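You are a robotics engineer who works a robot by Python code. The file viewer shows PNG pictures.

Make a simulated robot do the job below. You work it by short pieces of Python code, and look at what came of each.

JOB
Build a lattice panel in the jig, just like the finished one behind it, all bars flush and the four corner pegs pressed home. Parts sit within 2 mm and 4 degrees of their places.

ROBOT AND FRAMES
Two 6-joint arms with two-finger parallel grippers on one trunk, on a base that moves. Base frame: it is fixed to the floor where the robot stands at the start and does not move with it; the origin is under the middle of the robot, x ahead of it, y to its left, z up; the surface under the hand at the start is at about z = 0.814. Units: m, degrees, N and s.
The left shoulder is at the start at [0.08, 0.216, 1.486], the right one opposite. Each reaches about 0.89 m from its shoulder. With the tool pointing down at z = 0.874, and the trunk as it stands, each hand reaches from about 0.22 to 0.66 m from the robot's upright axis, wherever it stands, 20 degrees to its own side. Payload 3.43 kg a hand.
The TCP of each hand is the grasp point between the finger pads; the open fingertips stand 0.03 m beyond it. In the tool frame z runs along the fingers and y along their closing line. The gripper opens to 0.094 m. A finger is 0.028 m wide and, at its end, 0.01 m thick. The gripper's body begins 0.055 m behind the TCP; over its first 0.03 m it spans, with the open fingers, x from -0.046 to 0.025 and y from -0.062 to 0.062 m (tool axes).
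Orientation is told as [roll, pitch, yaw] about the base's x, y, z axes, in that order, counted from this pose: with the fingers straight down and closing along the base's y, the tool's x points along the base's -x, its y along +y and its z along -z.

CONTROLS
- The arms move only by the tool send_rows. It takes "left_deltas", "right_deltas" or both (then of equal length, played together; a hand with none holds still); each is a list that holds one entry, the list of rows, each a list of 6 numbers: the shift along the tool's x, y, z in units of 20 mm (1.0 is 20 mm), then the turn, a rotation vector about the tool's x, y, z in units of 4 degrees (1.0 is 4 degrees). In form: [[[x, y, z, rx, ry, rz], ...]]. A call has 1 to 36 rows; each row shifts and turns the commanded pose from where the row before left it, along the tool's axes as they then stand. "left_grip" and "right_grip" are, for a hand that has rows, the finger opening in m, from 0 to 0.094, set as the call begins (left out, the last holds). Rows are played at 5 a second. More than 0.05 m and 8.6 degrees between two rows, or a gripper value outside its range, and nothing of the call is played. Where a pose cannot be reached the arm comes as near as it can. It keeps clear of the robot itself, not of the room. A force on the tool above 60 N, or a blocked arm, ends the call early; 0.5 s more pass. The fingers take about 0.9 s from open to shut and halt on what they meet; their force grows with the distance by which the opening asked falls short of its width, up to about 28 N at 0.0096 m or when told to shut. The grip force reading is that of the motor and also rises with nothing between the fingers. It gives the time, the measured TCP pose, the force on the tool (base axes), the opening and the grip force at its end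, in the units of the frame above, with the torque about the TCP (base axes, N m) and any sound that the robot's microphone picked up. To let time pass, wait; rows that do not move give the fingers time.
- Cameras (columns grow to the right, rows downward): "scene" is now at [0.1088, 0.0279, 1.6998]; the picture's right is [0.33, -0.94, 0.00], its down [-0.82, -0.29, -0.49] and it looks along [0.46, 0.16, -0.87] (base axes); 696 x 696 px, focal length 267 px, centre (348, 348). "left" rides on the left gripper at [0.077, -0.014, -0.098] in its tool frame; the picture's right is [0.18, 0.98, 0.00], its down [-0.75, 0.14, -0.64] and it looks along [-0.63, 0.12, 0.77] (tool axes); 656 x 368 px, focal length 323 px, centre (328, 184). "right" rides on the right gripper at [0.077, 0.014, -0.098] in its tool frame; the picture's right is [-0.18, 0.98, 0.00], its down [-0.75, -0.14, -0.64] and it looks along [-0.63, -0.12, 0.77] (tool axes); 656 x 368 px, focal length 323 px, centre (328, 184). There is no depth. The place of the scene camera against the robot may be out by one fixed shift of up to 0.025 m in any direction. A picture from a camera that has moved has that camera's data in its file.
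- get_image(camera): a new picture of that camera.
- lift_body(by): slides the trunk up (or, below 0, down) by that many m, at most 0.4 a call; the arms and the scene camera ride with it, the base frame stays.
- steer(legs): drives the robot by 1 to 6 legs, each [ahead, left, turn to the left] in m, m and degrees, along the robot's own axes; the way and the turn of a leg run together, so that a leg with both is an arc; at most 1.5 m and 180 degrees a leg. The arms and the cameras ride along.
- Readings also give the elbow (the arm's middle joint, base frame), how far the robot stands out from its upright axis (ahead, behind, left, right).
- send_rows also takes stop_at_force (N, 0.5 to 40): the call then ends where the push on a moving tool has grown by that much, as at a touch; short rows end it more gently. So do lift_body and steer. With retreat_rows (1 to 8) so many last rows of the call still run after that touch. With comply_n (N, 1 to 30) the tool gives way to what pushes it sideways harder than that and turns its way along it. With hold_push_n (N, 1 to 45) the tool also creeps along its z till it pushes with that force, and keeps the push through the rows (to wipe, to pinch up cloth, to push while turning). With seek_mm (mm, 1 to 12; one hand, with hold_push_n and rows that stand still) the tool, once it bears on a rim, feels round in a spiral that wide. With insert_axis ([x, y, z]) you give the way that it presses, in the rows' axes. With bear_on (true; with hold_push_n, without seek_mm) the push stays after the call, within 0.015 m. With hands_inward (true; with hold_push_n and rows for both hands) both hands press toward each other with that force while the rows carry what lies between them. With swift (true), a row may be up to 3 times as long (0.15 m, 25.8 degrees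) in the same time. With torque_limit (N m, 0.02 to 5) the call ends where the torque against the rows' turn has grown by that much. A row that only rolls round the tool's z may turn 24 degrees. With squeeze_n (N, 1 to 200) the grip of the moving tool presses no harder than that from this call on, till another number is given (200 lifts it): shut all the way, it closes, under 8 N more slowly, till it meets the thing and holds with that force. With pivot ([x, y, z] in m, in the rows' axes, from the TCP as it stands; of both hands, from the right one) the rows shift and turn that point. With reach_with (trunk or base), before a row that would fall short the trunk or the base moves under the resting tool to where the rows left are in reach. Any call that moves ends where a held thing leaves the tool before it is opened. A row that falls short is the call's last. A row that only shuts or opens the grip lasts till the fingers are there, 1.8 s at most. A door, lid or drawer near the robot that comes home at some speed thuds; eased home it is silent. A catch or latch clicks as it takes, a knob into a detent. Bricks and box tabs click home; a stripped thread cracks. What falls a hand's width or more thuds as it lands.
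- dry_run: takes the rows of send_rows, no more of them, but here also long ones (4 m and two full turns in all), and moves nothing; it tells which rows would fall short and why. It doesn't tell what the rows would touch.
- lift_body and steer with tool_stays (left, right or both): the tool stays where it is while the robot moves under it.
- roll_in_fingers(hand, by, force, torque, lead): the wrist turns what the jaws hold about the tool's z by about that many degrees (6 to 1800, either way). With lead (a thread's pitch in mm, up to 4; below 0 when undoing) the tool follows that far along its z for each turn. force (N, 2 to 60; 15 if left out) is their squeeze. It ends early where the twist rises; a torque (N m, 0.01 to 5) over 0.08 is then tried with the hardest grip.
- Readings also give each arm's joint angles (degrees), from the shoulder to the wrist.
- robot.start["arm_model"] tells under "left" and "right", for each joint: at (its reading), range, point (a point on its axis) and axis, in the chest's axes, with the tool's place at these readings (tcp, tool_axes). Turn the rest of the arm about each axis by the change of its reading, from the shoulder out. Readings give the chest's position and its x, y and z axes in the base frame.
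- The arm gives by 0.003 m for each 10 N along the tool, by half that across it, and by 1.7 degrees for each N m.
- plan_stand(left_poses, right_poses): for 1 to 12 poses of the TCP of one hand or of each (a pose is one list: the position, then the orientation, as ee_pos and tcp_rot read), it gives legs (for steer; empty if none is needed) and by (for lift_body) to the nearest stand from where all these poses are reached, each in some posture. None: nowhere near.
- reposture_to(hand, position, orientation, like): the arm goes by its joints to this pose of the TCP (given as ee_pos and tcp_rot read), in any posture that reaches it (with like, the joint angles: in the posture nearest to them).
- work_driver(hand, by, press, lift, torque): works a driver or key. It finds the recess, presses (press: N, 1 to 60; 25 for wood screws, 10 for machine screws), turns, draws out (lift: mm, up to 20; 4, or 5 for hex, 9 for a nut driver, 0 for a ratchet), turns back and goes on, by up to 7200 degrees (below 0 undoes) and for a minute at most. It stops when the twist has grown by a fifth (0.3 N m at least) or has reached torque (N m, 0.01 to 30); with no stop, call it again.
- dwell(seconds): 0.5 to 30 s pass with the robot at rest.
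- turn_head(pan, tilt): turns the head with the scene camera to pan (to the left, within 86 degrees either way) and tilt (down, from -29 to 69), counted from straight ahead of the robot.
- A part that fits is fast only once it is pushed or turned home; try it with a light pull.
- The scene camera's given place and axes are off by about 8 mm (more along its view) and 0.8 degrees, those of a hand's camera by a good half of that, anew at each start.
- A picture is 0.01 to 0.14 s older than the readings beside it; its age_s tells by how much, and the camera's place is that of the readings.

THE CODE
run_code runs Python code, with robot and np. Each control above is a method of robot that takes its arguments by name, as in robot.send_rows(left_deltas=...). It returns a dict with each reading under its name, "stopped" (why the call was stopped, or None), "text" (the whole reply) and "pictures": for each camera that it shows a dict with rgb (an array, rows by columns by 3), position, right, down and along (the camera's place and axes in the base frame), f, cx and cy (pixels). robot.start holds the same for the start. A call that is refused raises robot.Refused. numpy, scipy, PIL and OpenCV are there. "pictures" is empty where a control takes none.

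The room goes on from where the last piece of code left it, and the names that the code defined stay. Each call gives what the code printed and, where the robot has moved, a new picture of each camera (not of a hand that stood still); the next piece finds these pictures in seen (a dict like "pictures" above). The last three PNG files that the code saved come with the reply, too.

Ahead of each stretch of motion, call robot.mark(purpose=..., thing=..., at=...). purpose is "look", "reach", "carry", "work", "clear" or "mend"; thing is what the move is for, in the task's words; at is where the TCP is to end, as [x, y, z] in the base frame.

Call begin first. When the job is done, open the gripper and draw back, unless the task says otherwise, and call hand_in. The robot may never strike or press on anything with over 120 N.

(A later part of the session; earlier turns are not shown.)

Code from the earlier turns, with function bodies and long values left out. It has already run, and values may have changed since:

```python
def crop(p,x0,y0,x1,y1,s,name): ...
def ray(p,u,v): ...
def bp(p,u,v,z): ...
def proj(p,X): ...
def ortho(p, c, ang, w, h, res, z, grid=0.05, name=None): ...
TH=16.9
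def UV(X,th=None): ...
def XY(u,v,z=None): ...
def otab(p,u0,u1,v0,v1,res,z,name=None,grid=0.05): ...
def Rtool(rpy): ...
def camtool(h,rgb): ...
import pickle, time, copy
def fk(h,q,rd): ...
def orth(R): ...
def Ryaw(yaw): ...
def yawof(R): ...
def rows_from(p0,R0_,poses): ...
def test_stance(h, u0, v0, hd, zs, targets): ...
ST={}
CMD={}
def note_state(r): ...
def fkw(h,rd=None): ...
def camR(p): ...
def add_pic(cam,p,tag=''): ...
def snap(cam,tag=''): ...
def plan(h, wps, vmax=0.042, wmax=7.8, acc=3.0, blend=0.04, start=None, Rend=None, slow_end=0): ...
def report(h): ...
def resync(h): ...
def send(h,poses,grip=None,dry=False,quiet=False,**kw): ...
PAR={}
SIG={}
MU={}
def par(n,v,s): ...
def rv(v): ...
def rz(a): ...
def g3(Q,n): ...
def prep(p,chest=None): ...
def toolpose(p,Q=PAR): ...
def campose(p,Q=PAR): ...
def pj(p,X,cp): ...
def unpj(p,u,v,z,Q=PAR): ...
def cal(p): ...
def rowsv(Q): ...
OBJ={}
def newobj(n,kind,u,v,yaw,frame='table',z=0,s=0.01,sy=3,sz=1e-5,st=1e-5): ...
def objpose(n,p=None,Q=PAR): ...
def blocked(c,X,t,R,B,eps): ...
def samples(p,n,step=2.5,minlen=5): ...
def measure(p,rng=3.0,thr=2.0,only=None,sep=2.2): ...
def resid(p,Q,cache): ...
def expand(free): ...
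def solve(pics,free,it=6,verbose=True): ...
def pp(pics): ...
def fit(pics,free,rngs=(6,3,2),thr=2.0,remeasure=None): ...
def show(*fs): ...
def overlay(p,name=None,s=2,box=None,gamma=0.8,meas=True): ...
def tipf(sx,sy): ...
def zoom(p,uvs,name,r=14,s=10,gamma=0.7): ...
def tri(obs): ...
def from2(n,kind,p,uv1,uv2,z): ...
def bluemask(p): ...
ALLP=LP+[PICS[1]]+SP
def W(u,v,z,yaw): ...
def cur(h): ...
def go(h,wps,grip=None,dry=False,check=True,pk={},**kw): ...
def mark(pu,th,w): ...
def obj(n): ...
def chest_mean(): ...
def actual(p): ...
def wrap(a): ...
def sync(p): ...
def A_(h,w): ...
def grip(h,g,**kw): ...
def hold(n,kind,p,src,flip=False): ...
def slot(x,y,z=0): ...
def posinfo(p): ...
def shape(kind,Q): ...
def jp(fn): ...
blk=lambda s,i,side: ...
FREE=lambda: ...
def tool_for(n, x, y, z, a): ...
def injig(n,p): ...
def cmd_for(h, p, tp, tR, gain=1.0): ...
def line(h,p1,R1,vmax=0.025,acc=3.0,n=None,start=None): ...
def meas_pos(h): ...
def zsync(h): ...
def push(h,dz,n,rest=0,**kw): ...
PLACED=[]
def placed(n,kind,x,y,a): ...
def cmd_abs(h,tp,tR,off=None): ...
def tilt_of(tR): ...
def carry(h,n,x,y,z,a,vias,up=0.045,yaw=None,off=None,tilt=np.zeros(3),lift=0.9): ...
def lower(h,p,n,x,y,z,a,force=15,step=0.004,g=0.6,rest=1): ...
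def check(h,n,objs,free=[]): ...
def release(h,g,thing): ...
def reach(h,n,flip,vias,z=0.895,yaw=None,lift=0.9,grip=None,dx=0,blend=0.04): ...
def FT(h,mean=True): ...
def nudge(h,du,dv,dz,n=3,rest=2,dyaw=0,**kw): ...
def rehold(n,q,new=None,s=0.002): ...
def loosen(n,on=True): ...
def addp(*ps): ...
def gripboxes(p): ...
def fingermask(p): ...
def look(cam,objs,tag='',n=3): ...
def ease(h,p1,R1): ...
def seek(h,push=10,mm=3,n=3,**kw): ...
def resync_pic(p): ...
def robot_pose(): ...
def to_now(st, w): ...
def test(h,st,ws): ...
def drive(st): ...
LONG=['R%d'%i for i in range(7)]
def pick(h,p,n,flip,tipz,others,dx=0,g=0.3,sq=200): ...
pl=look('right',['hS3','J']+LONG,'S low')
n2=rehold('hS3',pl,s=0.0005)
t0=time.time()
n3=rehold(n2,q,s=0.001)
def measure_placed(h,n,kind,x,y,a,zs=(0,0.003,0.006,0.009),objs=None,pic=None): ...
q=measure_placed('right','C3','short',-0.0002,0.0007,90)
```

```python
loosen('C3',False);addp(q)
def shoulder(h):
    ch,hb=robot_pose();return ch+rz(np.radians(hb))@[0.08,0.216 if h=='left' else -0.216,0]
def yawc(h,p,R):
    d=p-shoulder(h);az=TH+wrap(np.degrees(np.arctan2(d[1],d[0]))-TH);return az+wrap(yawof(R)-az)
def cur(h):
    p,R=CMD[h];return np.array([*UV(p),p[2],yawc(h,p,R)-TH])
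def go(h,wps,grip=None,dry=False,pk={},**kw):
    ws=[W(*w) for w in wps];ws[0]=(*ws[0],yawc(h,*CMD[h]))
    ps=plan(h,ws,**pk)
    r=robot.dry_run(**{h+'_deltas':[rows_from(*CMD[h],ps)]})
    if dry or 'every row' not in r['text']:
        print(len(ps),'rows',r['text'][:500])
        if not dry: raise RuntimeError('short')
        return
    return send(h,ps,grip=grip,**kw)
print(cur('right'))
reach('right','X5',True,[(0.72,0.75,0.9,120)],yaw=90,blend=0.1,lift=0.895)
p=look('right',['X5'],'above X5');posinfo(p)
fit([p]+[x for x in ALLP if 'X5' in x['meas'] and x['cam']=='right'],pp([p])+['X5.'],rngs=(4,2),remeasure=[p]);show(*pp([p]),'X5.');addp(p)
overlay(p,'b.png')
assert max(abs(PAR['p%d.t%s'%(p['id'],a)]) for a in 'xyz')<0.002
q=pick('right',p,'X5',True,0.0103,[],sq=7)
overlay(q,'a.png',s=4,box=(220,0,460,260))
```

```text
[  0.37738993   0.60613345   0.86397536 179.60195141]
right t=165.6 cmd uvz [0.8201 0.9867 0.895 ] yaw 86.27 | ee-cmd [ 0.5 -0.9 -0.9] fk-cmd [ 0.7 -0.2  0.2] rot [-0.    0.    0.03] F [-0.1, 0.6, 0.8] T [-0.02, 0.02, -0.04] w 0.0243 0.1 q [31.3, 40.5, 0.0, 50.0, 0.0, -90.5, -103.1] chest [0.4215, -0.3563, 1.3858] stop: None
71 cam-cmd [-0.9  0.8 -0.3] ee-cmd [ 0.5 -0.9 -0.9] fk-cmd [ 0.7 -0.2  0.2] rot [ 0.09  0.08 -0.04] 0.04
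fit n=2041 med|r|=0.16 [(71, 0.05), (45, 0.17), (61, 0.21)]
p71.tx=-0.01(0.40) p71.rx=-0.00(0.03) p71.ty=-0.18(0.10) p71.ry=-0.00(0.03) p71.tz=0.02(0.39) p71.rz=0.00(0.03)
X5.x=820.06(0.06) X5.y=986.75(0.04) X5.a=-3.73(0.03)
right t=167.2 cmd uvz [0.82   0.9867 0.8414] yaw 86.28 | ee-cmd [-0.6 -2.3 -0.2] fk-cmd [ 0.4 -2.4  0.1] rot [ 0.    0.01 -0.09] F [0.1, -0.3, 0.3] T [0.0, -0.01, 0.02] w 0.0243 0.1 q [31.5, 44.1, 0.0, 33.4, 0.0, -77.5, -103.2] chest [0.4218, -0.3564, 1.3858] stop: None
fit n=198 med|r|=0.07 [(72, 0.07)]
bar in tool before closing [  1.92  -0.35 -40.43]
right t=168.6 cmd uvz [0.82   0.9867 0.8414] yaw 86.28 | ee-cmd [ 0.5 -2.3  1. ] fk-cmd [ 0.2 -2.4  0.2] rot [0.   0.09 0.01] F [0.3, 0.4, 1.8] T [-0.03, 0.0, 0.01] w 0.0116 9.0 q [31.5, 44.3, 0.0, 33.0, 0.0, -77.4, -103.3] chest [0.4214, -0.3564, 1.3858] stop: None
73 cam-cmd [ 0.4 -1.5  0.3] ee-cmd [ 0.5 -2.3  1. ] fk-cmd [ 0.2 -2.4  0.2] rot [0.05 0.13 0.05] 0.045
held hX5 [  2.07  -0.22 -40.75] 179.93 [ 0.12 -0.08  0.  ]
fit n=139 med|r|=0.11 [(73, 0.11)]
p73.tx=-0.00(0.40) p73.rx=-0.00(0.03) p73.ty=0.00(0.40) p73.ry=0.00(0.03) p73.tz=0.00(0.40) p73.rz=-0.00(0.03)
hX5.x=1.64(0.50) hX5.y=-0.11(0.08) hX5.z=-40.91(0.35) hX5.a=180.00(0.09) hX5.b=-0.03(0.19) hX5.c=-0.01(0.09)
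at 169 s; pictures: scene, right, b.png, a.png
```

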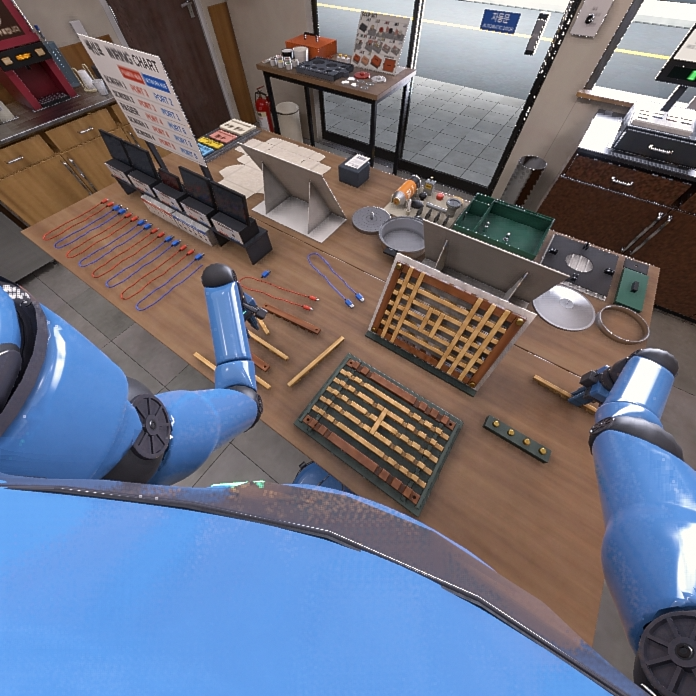

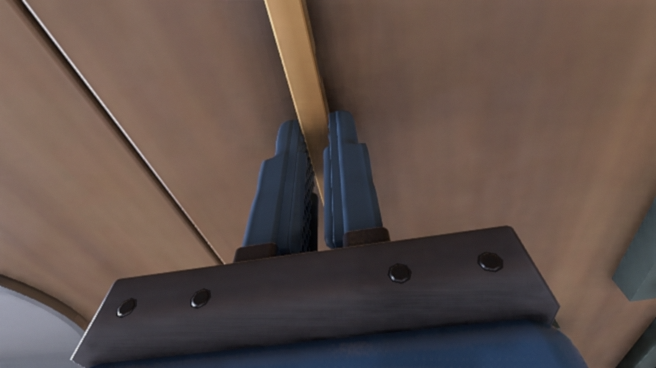

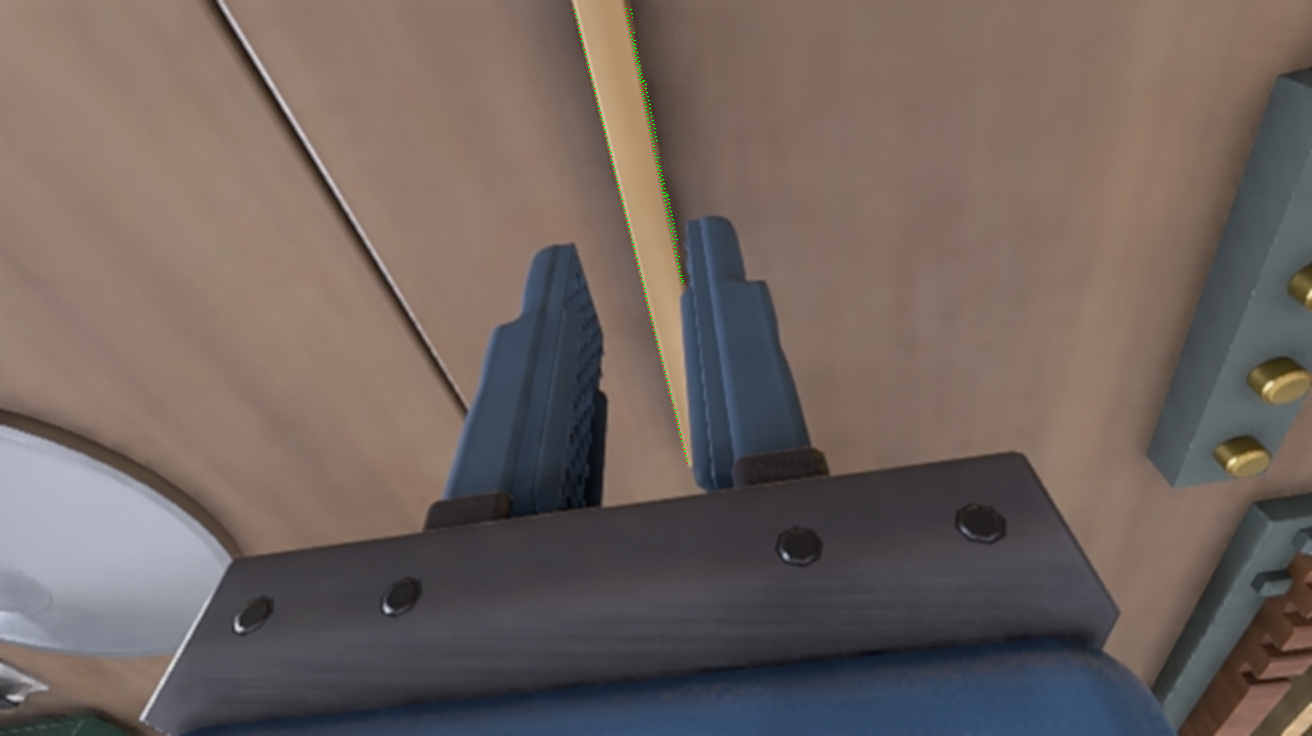

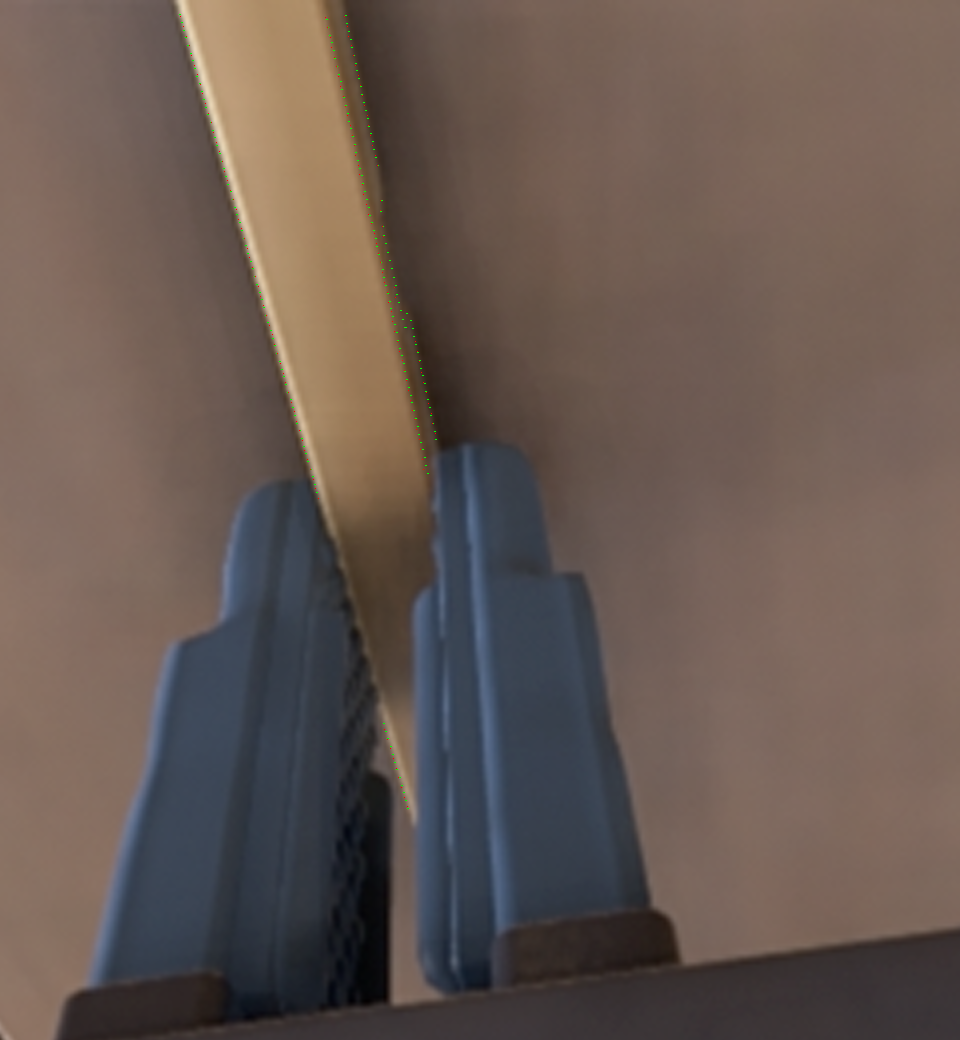

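```python
addp(q);PAR['hX5.x']=MU['hX5.x']=0.00185
def hover_cross(h,n,x,y,a,vias,yaw,off=np.zeros(4),lift=0.895):
    carry(h,n,x,y,0.025,a,vias,yaw=yaw,off=off,up=0.03,lift=lift)
    pl=look(h,[n,'J']+PLACED,n+' low');posinfo(pl)
    n2=rehold(n,pl,s=0.0003);SIG[n2+'.c']=np.radians(2);SIG[n2+'.b']=np.radians(0.3)
    fit([pl],pp([pl])+[n2+'.'],rngs=(3,2));show(*pp([pl]),n2+'.');injig(n2,pl);addp(pl)
    return pl,n2
pl,n2=hover_cross('right','hX5',0.064,0.0004,90,[(0.70,0.75,0.90,125)],180)
overlay(pl,'a.png')
```

```text
right t=172.7 cmd uvz [0.4419 0.6071 0.8803] yaw -180.57 | ee-cmd [1.8 1.3 1. ] fk-cmd [1.6 0.8 1.2] rot [-0.05  0.09 -0.1 ] F [0.3, 0.1, 0.3] T [0.0, -0.01, 0.0] w 0.0116 8.2 q [-35.3, -11.7, 0.0, 119.7, 0.1, -108.1, -129.5] chest [0.4216, -0.3564, 1.3858] stop: None
74 cam-cmd [0.2 0.5 2. ] ee-cmd [1.8 1.3 1. ] fk-cmd [1.6 0.8 1.2] rot [-0.02  0.14  0.03] 0.046
fit n=3588 med|r|=0.21 [(74, 0.21)]
p74.tx=-0.26(0.02) p74.rx=-0.06(0.02) p74.ty=-0.20(0.02) p74.ry=-0.10(0.01) p74.tz=-0.18(0.02) p74.rz=-0.02(0.01)
hX5_74.x=1.72(0.27) hX5_74.y=-0.00(0.09) hX5_74.z=-41.14(0.28) hX5_74.a=180.03(0.11) hX5_74.b=0.12(0.29) hX5_74.c=-0.17(0.23)
hX5_74 in jig: x,y,z mm [63.44  1.98 25.87] yaw 90.05 roll -0.25 pitch 0.35
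at 173 s; pictures: scene, right, a.png
```

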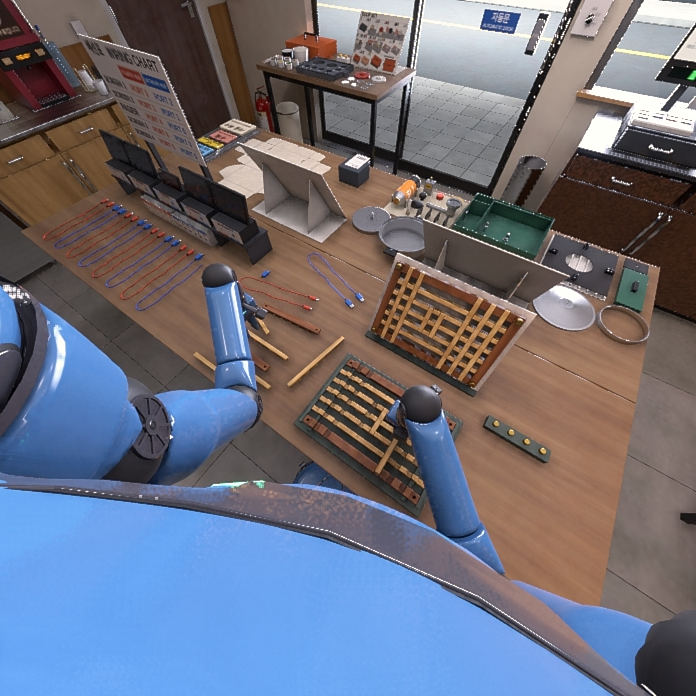

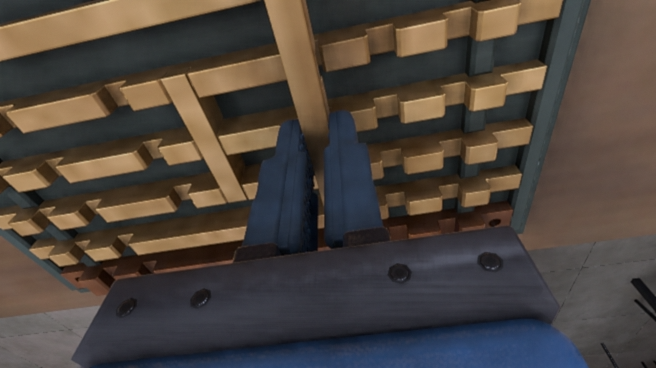

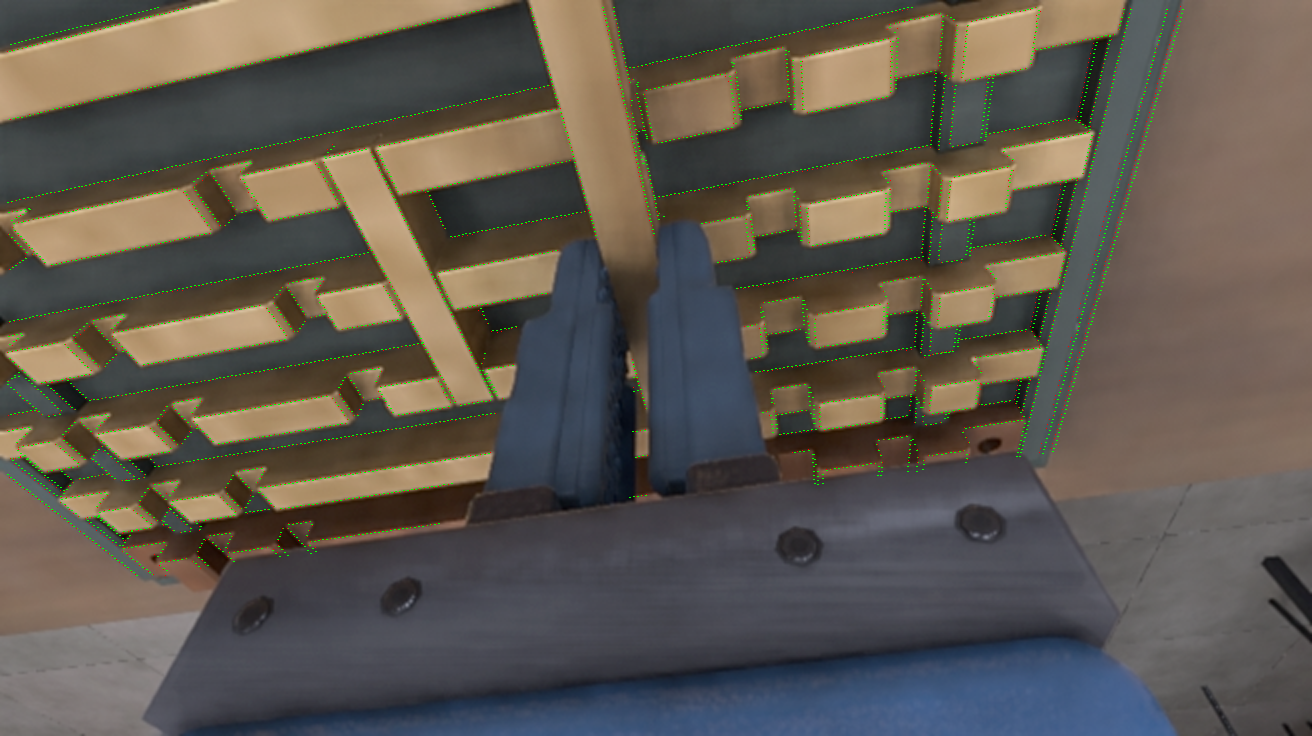

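```python
def insert_cross(h,pl,n2,x,y,a,g=0.85,force=6):
    zmin=0.020+0.03+PAR[n2+'.z']     # underside height at which the finger tips meet the lattice
    r=lower(h,pl,n2,x,y,zmin+0.0002,a,g=g,force=force,step=0.003)
    print('F,T',*[np.round(v,2) for v in FT(h)])
    q=look(h,[n2,'J']+PLACED,'in');posinfo(q)
    n3=rehold(n2,q,s=0.0005);SIG[n3+'.c']=np.radians(3)
    fit([q],pp([q])+[n3+'.'],rngs=(3,2));show(*pp([q]),n3+'.');injig(n3,q);print('tips at %.1f'%((toolpose(q)[0][2]-0.03-objpose('J')[0][2])*1e3))
    return q,n3
q,n3=insert_cross('right',pl,n2,0.064,0.0003,90,g=0.9)
overlay(q,'a.png',s=3,box=(120,0,560,280))
```

```text
right t=174.2 cmd uvz [0.4424 0.6054 0.8635] yaw -180.61 | ee-cmd [0.8 0.3 1.4] fk-cmd [ 0.5 -0.3  1.4] rot [0.3  0.06 0.01] F [0.4, 0.3, 1.4] T [0.03, -0.04, 0.01] w 0.0116 8.9 q [-35.7, -13.0, 0.0, 117.8, 0.0, -104.3, -129.2] chest [0.4216, -0.3562, 1.3858] stop: None
F,T [-0.17  0.47  1.4 ] [0.05 0.02 0.01]
75 cam-cmd [ 1.4 -2.1  1.8] ee-cmd [0.8 0.3 1.4] fk-cmd [ 0.5 -0.3  1.4] rot [0.22 0.1  0.04] 0.023
fit n=3556 med|r|=0.23 [(75, 0.23)]
p75.tx=-0.08(0.02) p75.rx=-0.08(0.02) p75.ty=0.22(0.02) p75.ry=-0.03(0.01) p75.tz=-0.49(0.02) p75.rz=0.03(0.01)
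hX5_74_75.x=1.72(0.50) hX5_74_75.y=-0.02(0.10) hX5_74_75.z=-41.28(0.45) hX5_74_75.a=180.08(0.14) hX5_74_75.b=0.30(0.75) hX5_74_75.c=-0.04(0.24)
hX5_74_75 in jig: x,y,z mm [64.92 -0.11  8.76] yaw 90.12 roll 0.24 pitch 0.12
tips at 20.1
at 174 s; pictures: scene, right, a.png
```

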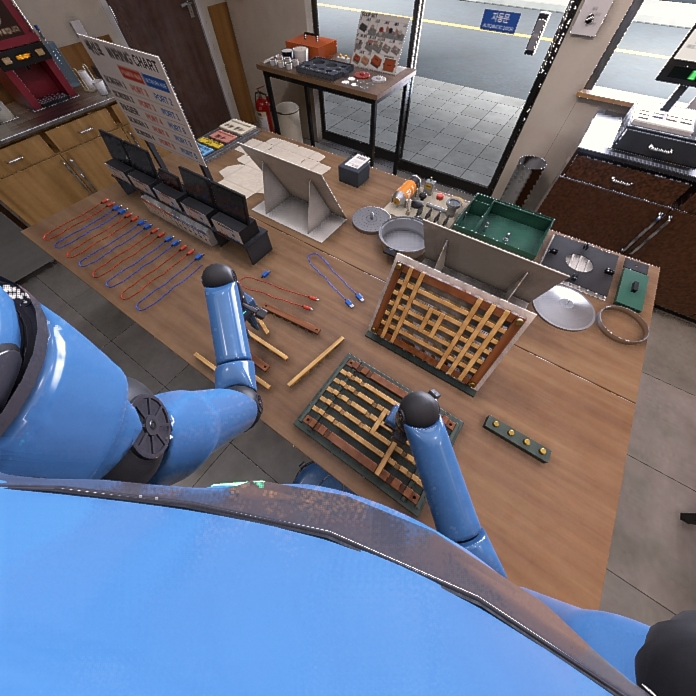

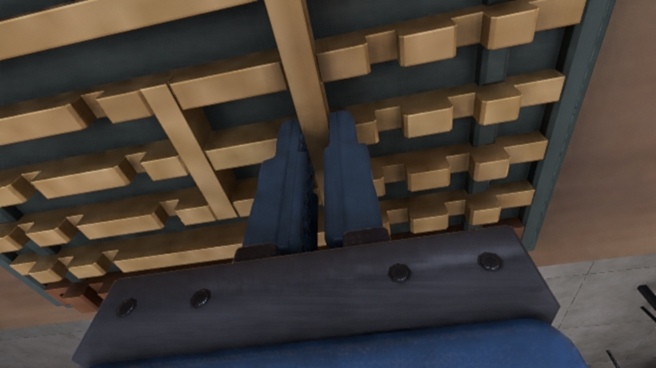

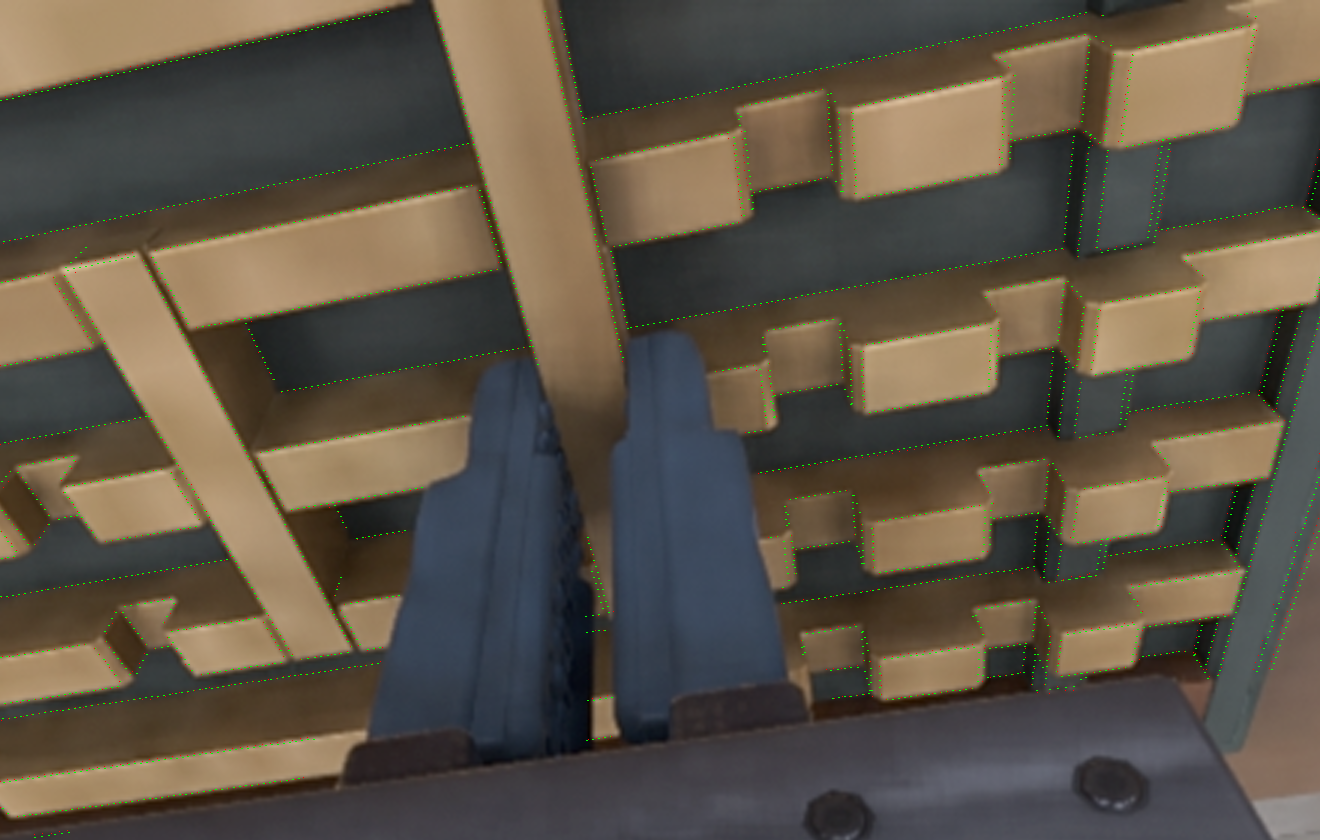

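```python
release('right',0.024,'cross bar');report('right')
q=measure_placed('right','C4','cross',0.0643,0.0003,90)
overlay(q,'a.png',s=3,box=(120,0,560,280))
s=look('scene',['J']+PLACED);crop(s,290,345,470,520,7,'b.png')
```

```text
right t=175.0 cmd uvz [0.4424 0.6054 0.8635] yaw -180.61 | ee-cmd [0.9 0.2 1.1] fk-cmd [ 0.3 -0.7  0.8] rot [0.21 0.09 0.01] F [0.0, 0.7, -0.7] T [0.02, 0.02, -0.04] w 0.0244 0.0 q [-35.7, -13.0, 0.0, 117.7, 0.0, -104.3, -129.2] chest [0.4216, -0.3564, 1.3858] stop: None
fit n=3361 med|r|=0.28 [(76, 0.28)]
 start z=0 -> z=0.34 x=64.53 y=0.30 b=-0.12 score 11.3
 start z=3 -> z=0.43 x=64.47 y=0.30 b=-0.69 score 11.1
 start z=6 -> z=15.67 x=65.27 y=0.31 b=3.45 score 11.0
 start z=9 -> z=23.63 x=66.20 y=0.47 b=-1.37 score 29.6
C4.x=66.20(0.13) C4.y=0.47(0.45) C4.z=23.63(0.97) C4.a=89.93(0.12) C4.b=-1.37(0.79) C4.c=0.39(0.50)
at 175 s; pictures: scene, right, a.png, b.png
```

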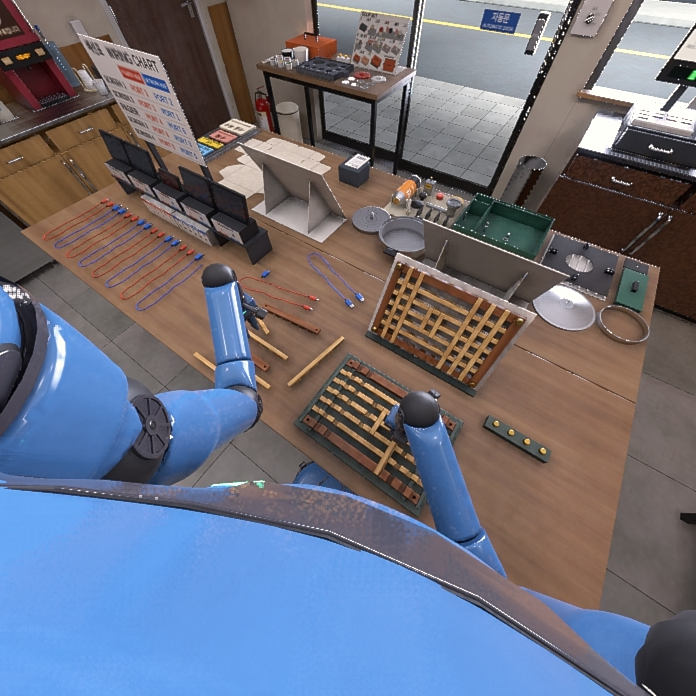

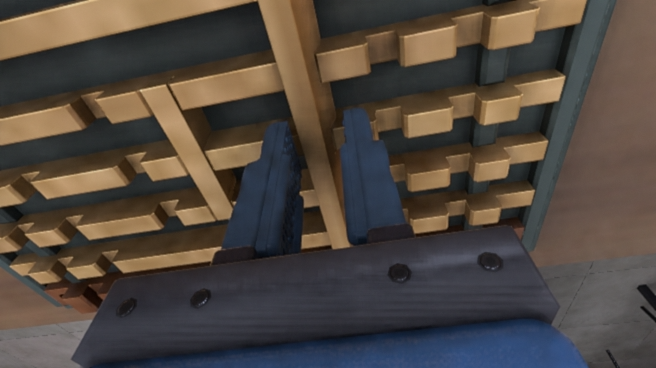

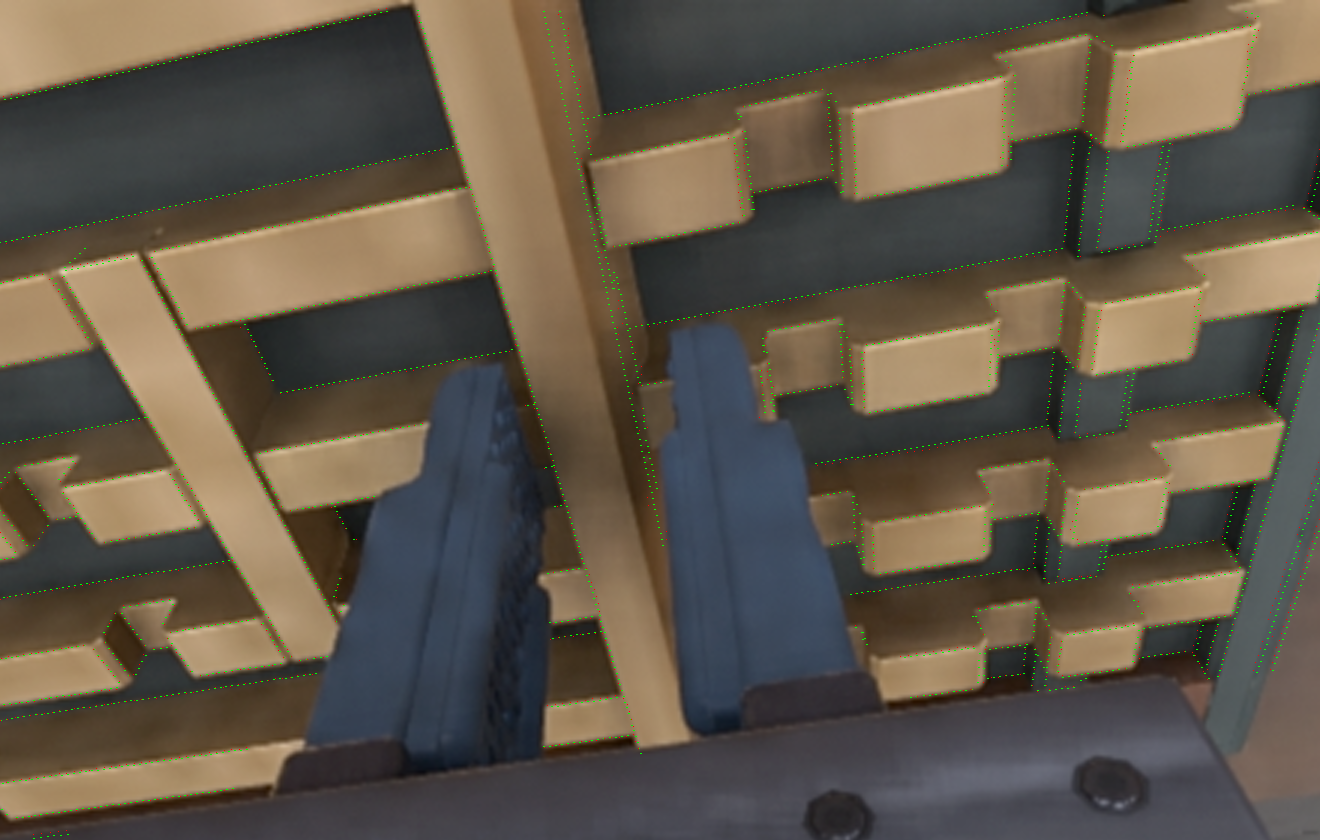

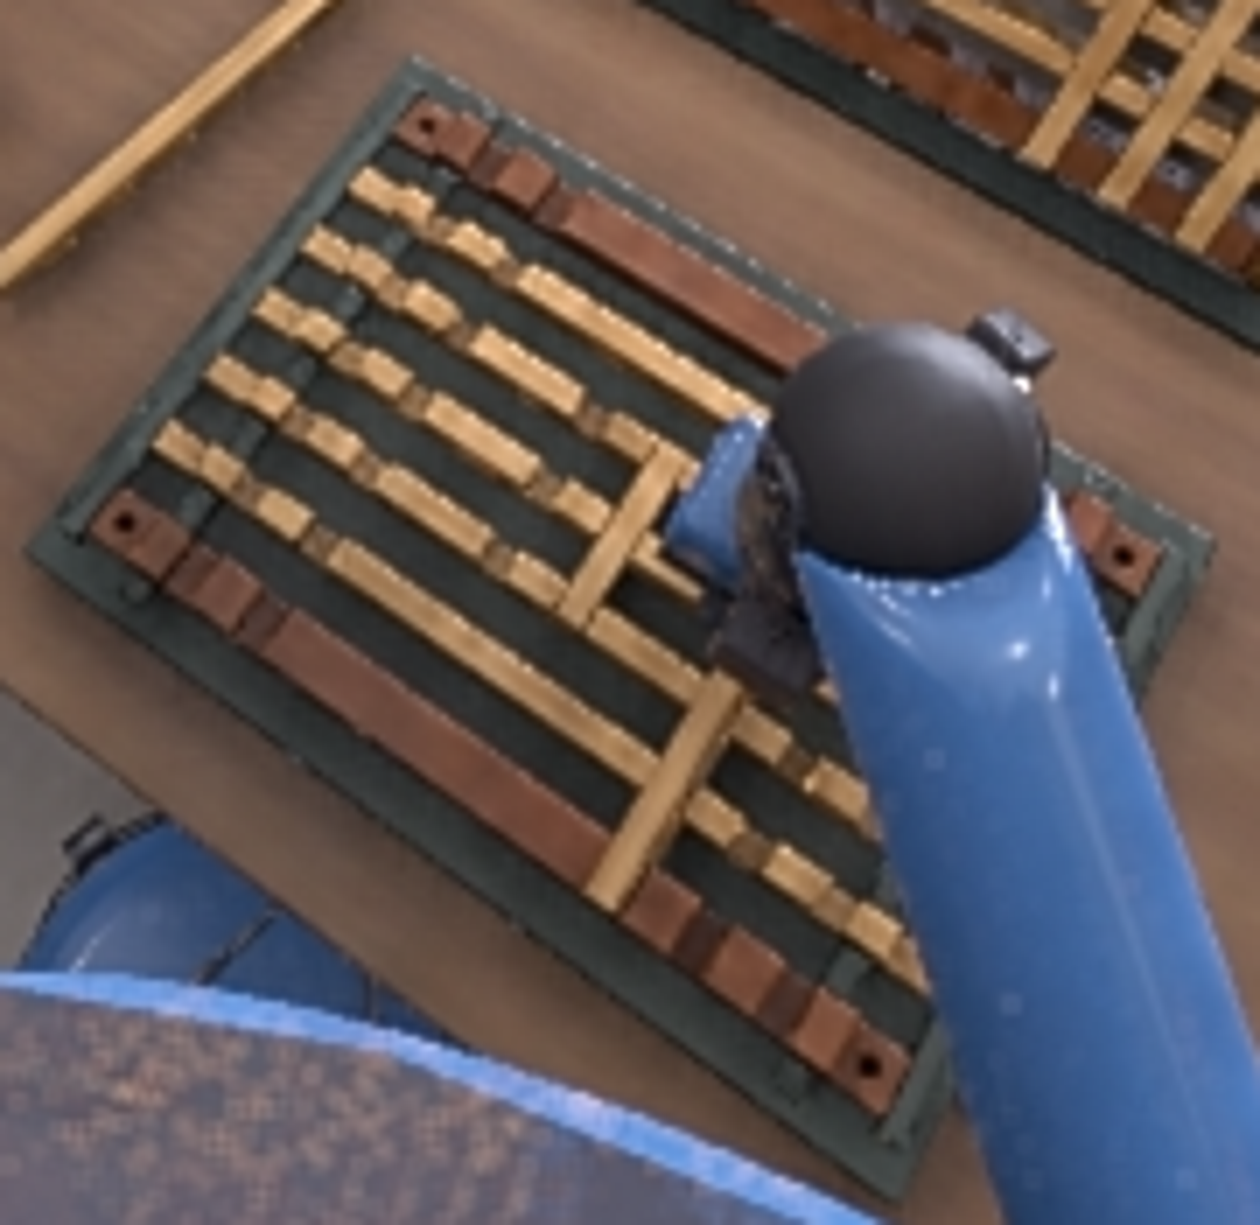

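```python
q76=q
SIG['C4.c']=np.radians(15);SIG['C4.x']=0.003;SIG['C4.z']=0.002;SIG['C4.b']=np.radians(0.5);MU['C4.z']=0.009
for c0 in(-12,-18):
    for k,v in zip('xyzabc',(0.0668,0.0,0.0095,np.pi/2,0,np.radians(c0))): PAR['C4.'+k]=v
    for g in(5,3,2): measure(q,g,only=['C4']);solve([q],['C4.'],it=3,verbose=False)
    show('C4.')
measure(q,2);solve([q],pp([q])+[n+'.' for n in LONG[1:6]]);show(*[n+'.' for n in LONG],*pp([q]))
overlay(q,'a.png',s=5,box=(220,0,420,260))
```

```text
C4.x=68.17(0.10) C4.y=0.30(0.50) C4.z=7.09(0.84) C4.a=90.08(0.11) C4.b=-0.27(0.36) C4.c=-18.85(0.37)
C4.x=68.18(0.10) C4.y=0.30(0.50) C4.z=7.08(0.84) C4.a=90.08(0.11) C4.b=-0.28(0.36) C4.c=-18.86(0.37)
fit n=3520 med|r|=0.19 [(76, 0.19)]
R0.x=0.33(0.05) R0.y=-107.92(0.05) R0.a=-0.04(0.02)
R1.x=0.56(0.06) R1.y=-69.98(0.06) R1.a=0.03(0.03)
R2.x=0.19(0.04) R2.y=-34.75(0.06) R2.a=-0.06(0.02)
R3.x=-0.10(0.03) R3.y=0.34(0.06) R3.a=-0.04(0.02)
R4.x=-0.23(0.03) R4.y=35.28(0.05) R4.a=-0.06(0.02)
R5.x=-0.20(0.60) R5.y=70.06(0.07) R5.a=0.08(0.08)
R6.x=0.64(0.54) R6.y=108.28(0.42) R6.a=-0.03(0.13)
p76.tx=-0.25(0.03) p76.rx=0.00(0.02) p76.ty=-0.13(0.05) p76.ry=-0.04(0.01) p76.tz=-0.39(0.02) p76.rz=0.03(0.02)
at 175 s; pictures: a.png
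```

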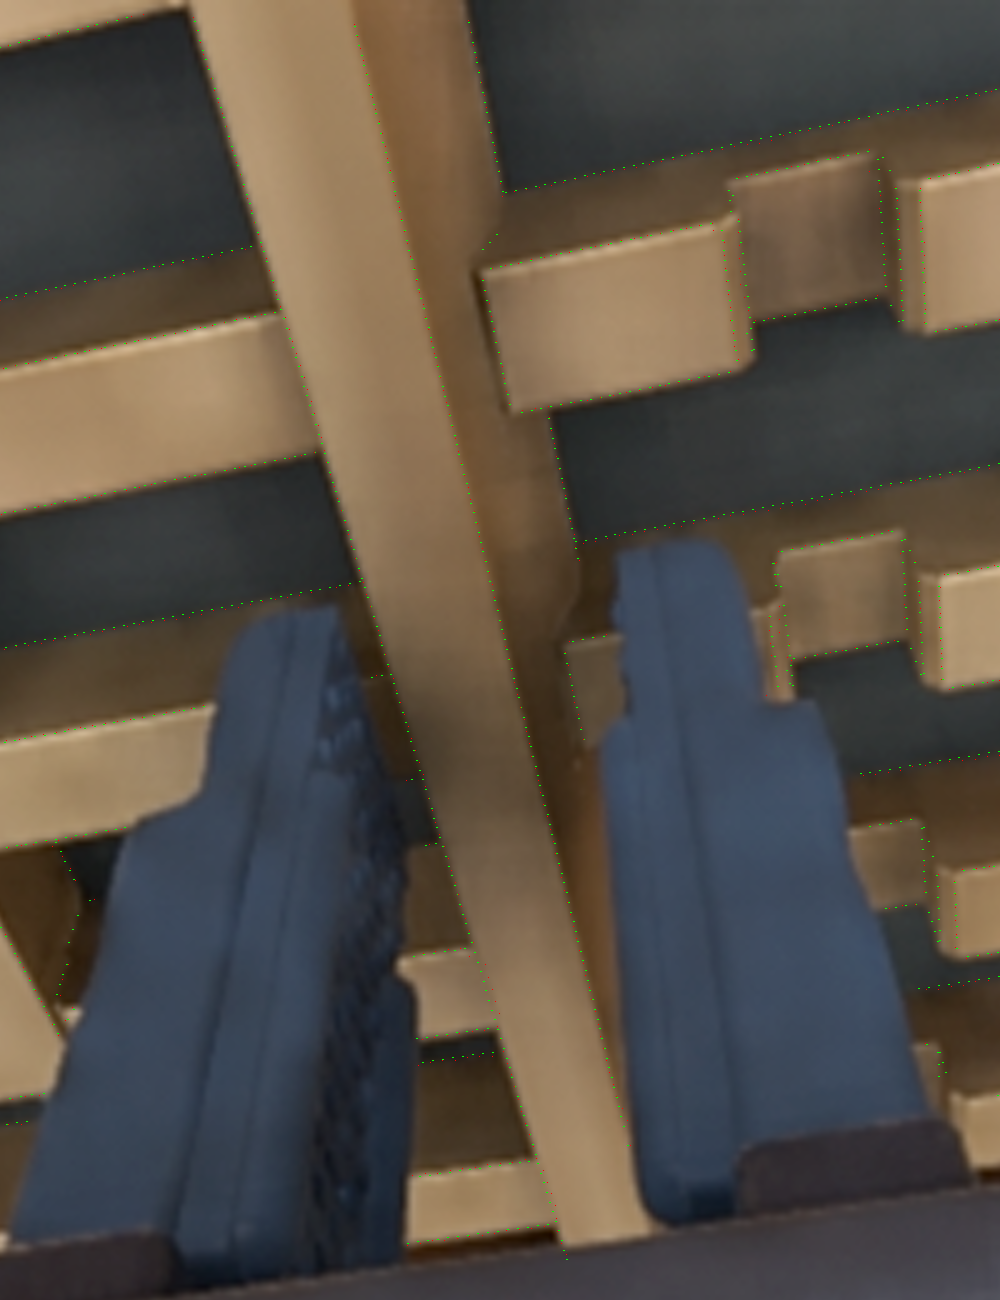

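```python
c=cur('right');mark('mend','cross bar',(c[0]-0.002,c[1],c[2]))
nudge('right',-0.0024,0.0004,0.0,n=1,rest=1)
def toolxy(h,objs=None):
    q=look(h,objs or ['J']+[o for o in PLACED if SIG[o+'.z']<1e-4],'tool');fit([q],pp([q]),rngs=(3,2));t,R=objpose('J');tp,tR=toolpose(q)
    print('finger tips in jig',np.round(R.T@(tp+tR[:,2]*0.03-t)*1e3,2));return q
q=toolxy('right')
```

```text
right t=175.5 cmd uvz [0.44   0.6058 0.8635] yaw -180.61 | ee-cmd [ 0.7  0.1 -0.5] fk-cmd [ 0.5 -0.7  1.1] rot [ 0.27 -0.03 -0.02] F [-0.2, 0.0, 1.4] T [-0.05, -0.04, 0.01] w 0.0249 0.3 q [-36.0, -12.7, 0.0, 117.5, -0.1, -104.3, -128.9] chest [0.4216, -0.3565, 1.3858] stop: None
F uvz [-0.1 -0.2  1.4] T [ 0.02 -0.06  0.01]
fit n=3412 med|r|=0.22 [(78, 0.22)]
finger tips in jig [62.94  0.93 19.63]
at 176 s; pictures: scene
```

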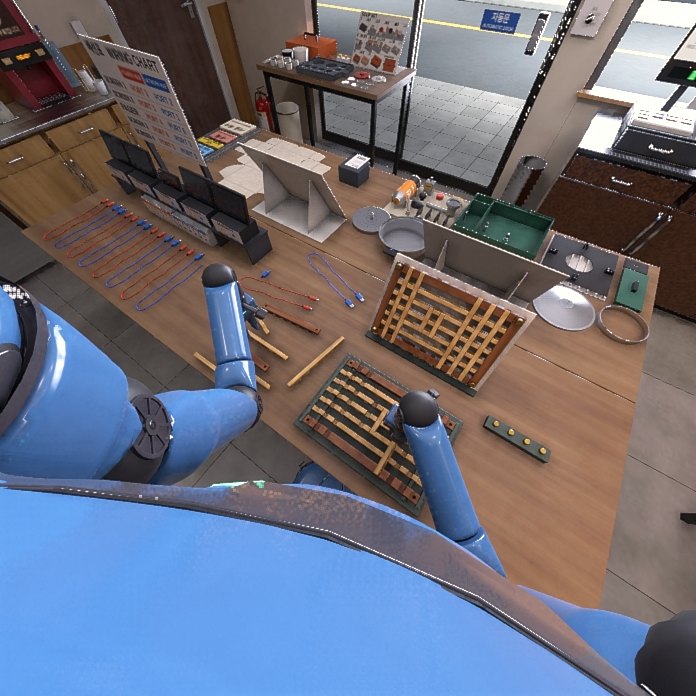

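```python
grip('right',0.0,squeeze_n=7)
q=toolxy('right')
q['objs']=q['objs']+['C4']
for z0,c0,x0 in((0.004,0,0.063),(0.008,0,0.063),(0.007,-18,0.0675)):
    for k,v in zip('xyzabc',(x0,0.0,z0,np.pi/2,0,np.radians(c0))): PAR['C4.'+k]=v
    MU['C4.z']=z0
    for g in(4,3,2): measure(q,g,only=['C4']);solve([q],['C4.'],it=3,verbose=False)
    show('C4.');print(len(q['meas']['C4'][0]))
crop(q,220,0,420,260,5,'a.png')
```

```text
right t=177.1 cmd uvz [0.44   0.6058 0.8635] yaw -180.61 | ee-cmd [ 0.8  0.4 -0.3] fk-cmd [ 0.4 -0.6  1.1] rot [ 0.08  0.04 -0.02] F [0.2, 0.6, 0.9] T [-0.02, 0.03, 0.01] w 0.0136 7.1 q [-36.0, -12.6, 0.0, 117.4, -0.1, -104.5, -128.9] chest [0.4215, -0.3563, 1.3858] stop: None
fit n=3453 med|r|=0.23 [(79, 0.23)]
finger tips in jig [62.7   1.05 19.8 ]
C4.x=65.22(0.19) C4.y=0.30(0.50) C4.z=0.24(0.95) C4.a=90.03(0.12) C4.b=0.03(0.40) C4.c=-13.73(0.49)
119
C4.x=65.76(0.14) C4.y=0.75(0.35) C4.z=11.88(1.06) C4.a=90.03(0.12) C4.b=-0.15(0.42) C4.c=-7.17(0.75)
114
C4.x=68.41(0.09) C4.y=0.60(0.27) C4.z=6.59(0.75) C4.a=90.02(0.12) C4.b=-0.04(0.37) C4.c=-20.71(0.34)
148
at 177 s; pictures: scene, right, a.png
```

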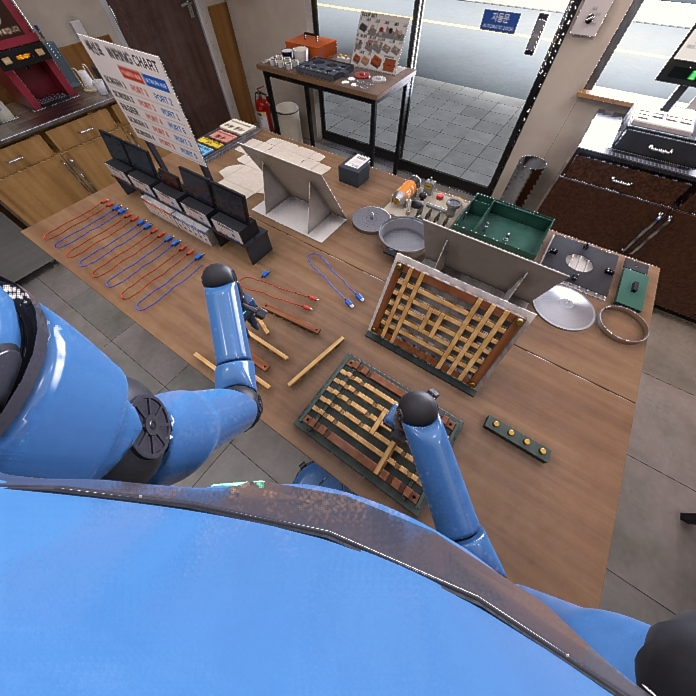

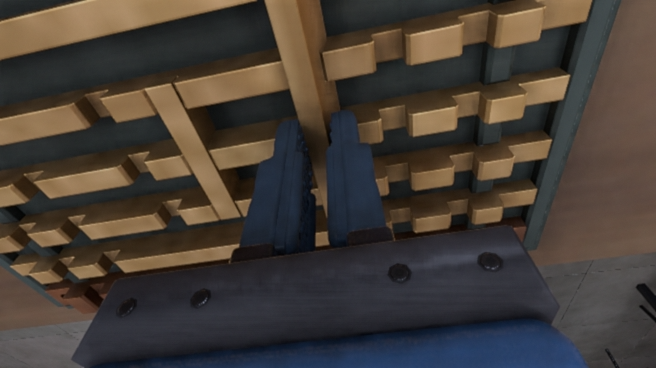

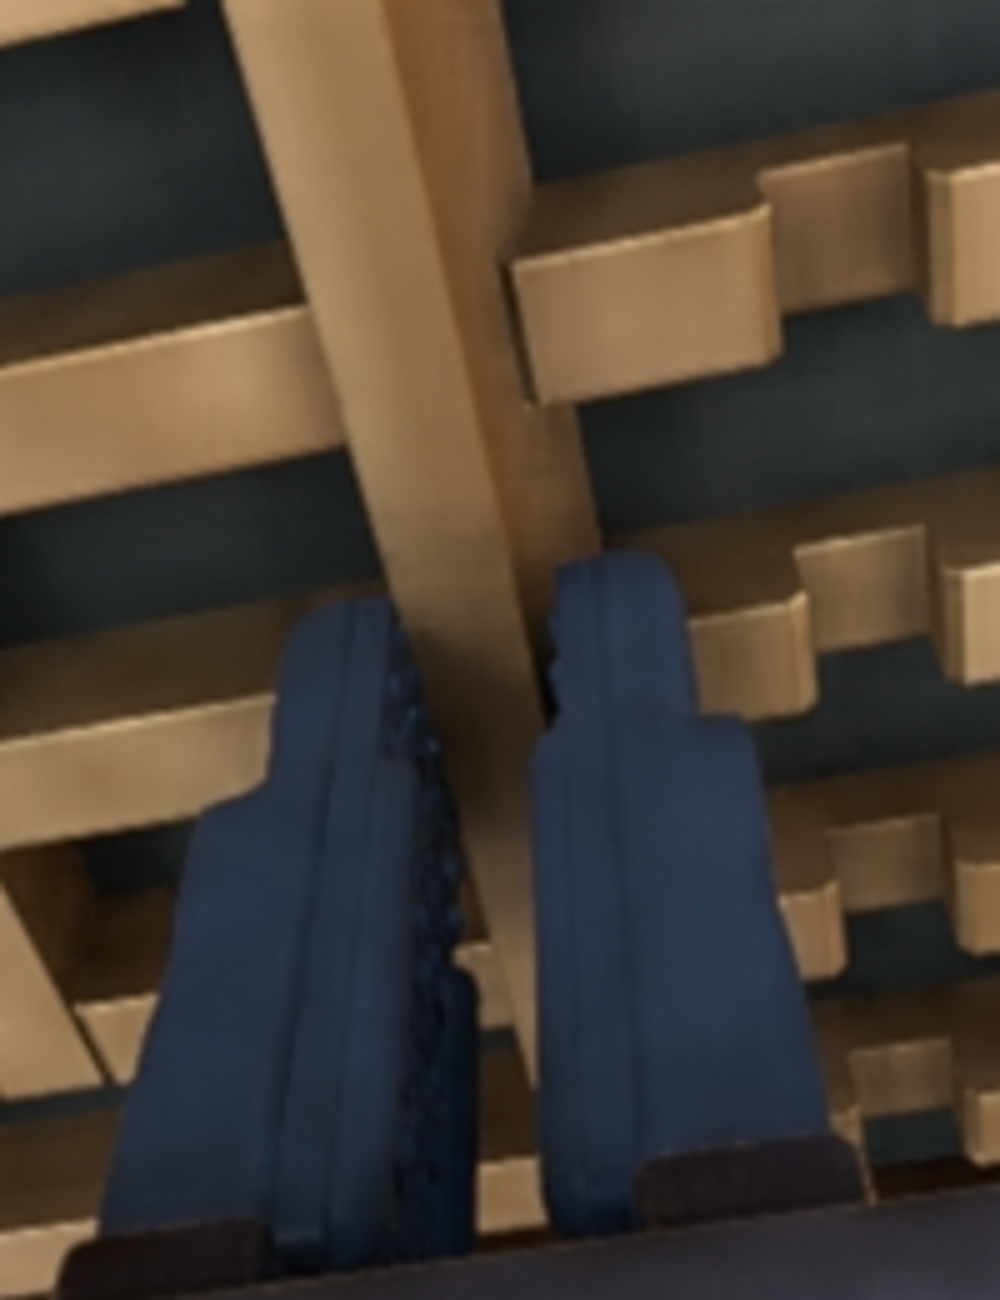

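```python
c=cur('right');mark('mend','cross bar',(c[0]+0.003,c[1],c[2]+0.009))
grip('right',0.022)
c0,R_=CMD['right']
send('right',[(c0+[0,0,z],R_) for z in(0.004,0.009,0.012)])
grip('right',0.0,squeeze_n=200)
q=toolxy('right')
q['objs']=q['objs']+['C4']
for g in(4,3,2): measure(q,g,only=['C4']);solve([q],['C4.'],it=3,verbose=False)
show('C4.')
overlay(q,'a.png',s=5,box=(220,0,420,260))
```

```text
right t=177.9 cmd uvz [0.44   0.6058 0.8635] yaw -180.61 | ee-cmd [ 0.9  0.6 -0.5] fk-cmd [ 0.3 -1.   0.5] rot [-0.01  0.08 -0.02] F [0.2, -0.6, 0.8] T [-0.03, -0.01, -0.02] w 0.0226 0.2 q [-36.0, -12.6, 0.0, 117.3, -0.1, -104.5, -128.9] chest [0.4215, -0.3564, 1.3858] stop: None
right t=178.8 cmd uvz [0.44   0.6058 0.8755] yaw -180.61 | ee-cmd [ 0.2 -0.2 -0.2] fk-cmd [ 0.7 -0.1  0.3] rot [ 0.08  0.04 -0.02] F [-0.1, -0.1, -0.2] T [-0.01, 0.0, 0.05] w 0.0226 0.0 q [-36.0, -12.2, 0.0, 119.1, -0.1, -106.6, -128.9] chest [0.4216, -0.3563, 1.3858] stop: None
right t=179.6 cmd uvz [0.44   0.6058 0.8755] yaw -180.61 | ee-cmd [ 0.4  0.  -0.5] fk-cmd [ 0.6 -0.3 -0.2] rot [-0.01  0.08 -0.02] F [0.0, -0.4, -1.1] T [-0.01, -0.01, 0.01] w 0.0 19.5 q [-36.0, -12.2, 0.0, 119.0, -0.1, -106.6, -128.9] chest [0.4216, -0.3563, 1.3858] stop: None
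fit n=3577 med|r|=0.21 [(80, 0.21)]
finger tips in jig [62.29  1.63 30.72]
C4.x=68.47(0.08) C4.y=0.49(0.28) C4.z=7.28(0.67) C4.a=90.07(0.11) C4.b=-0.00(0.40) C4.c=-20.64(0.34)
at 180 s; pictures: scene, right, a.png
```

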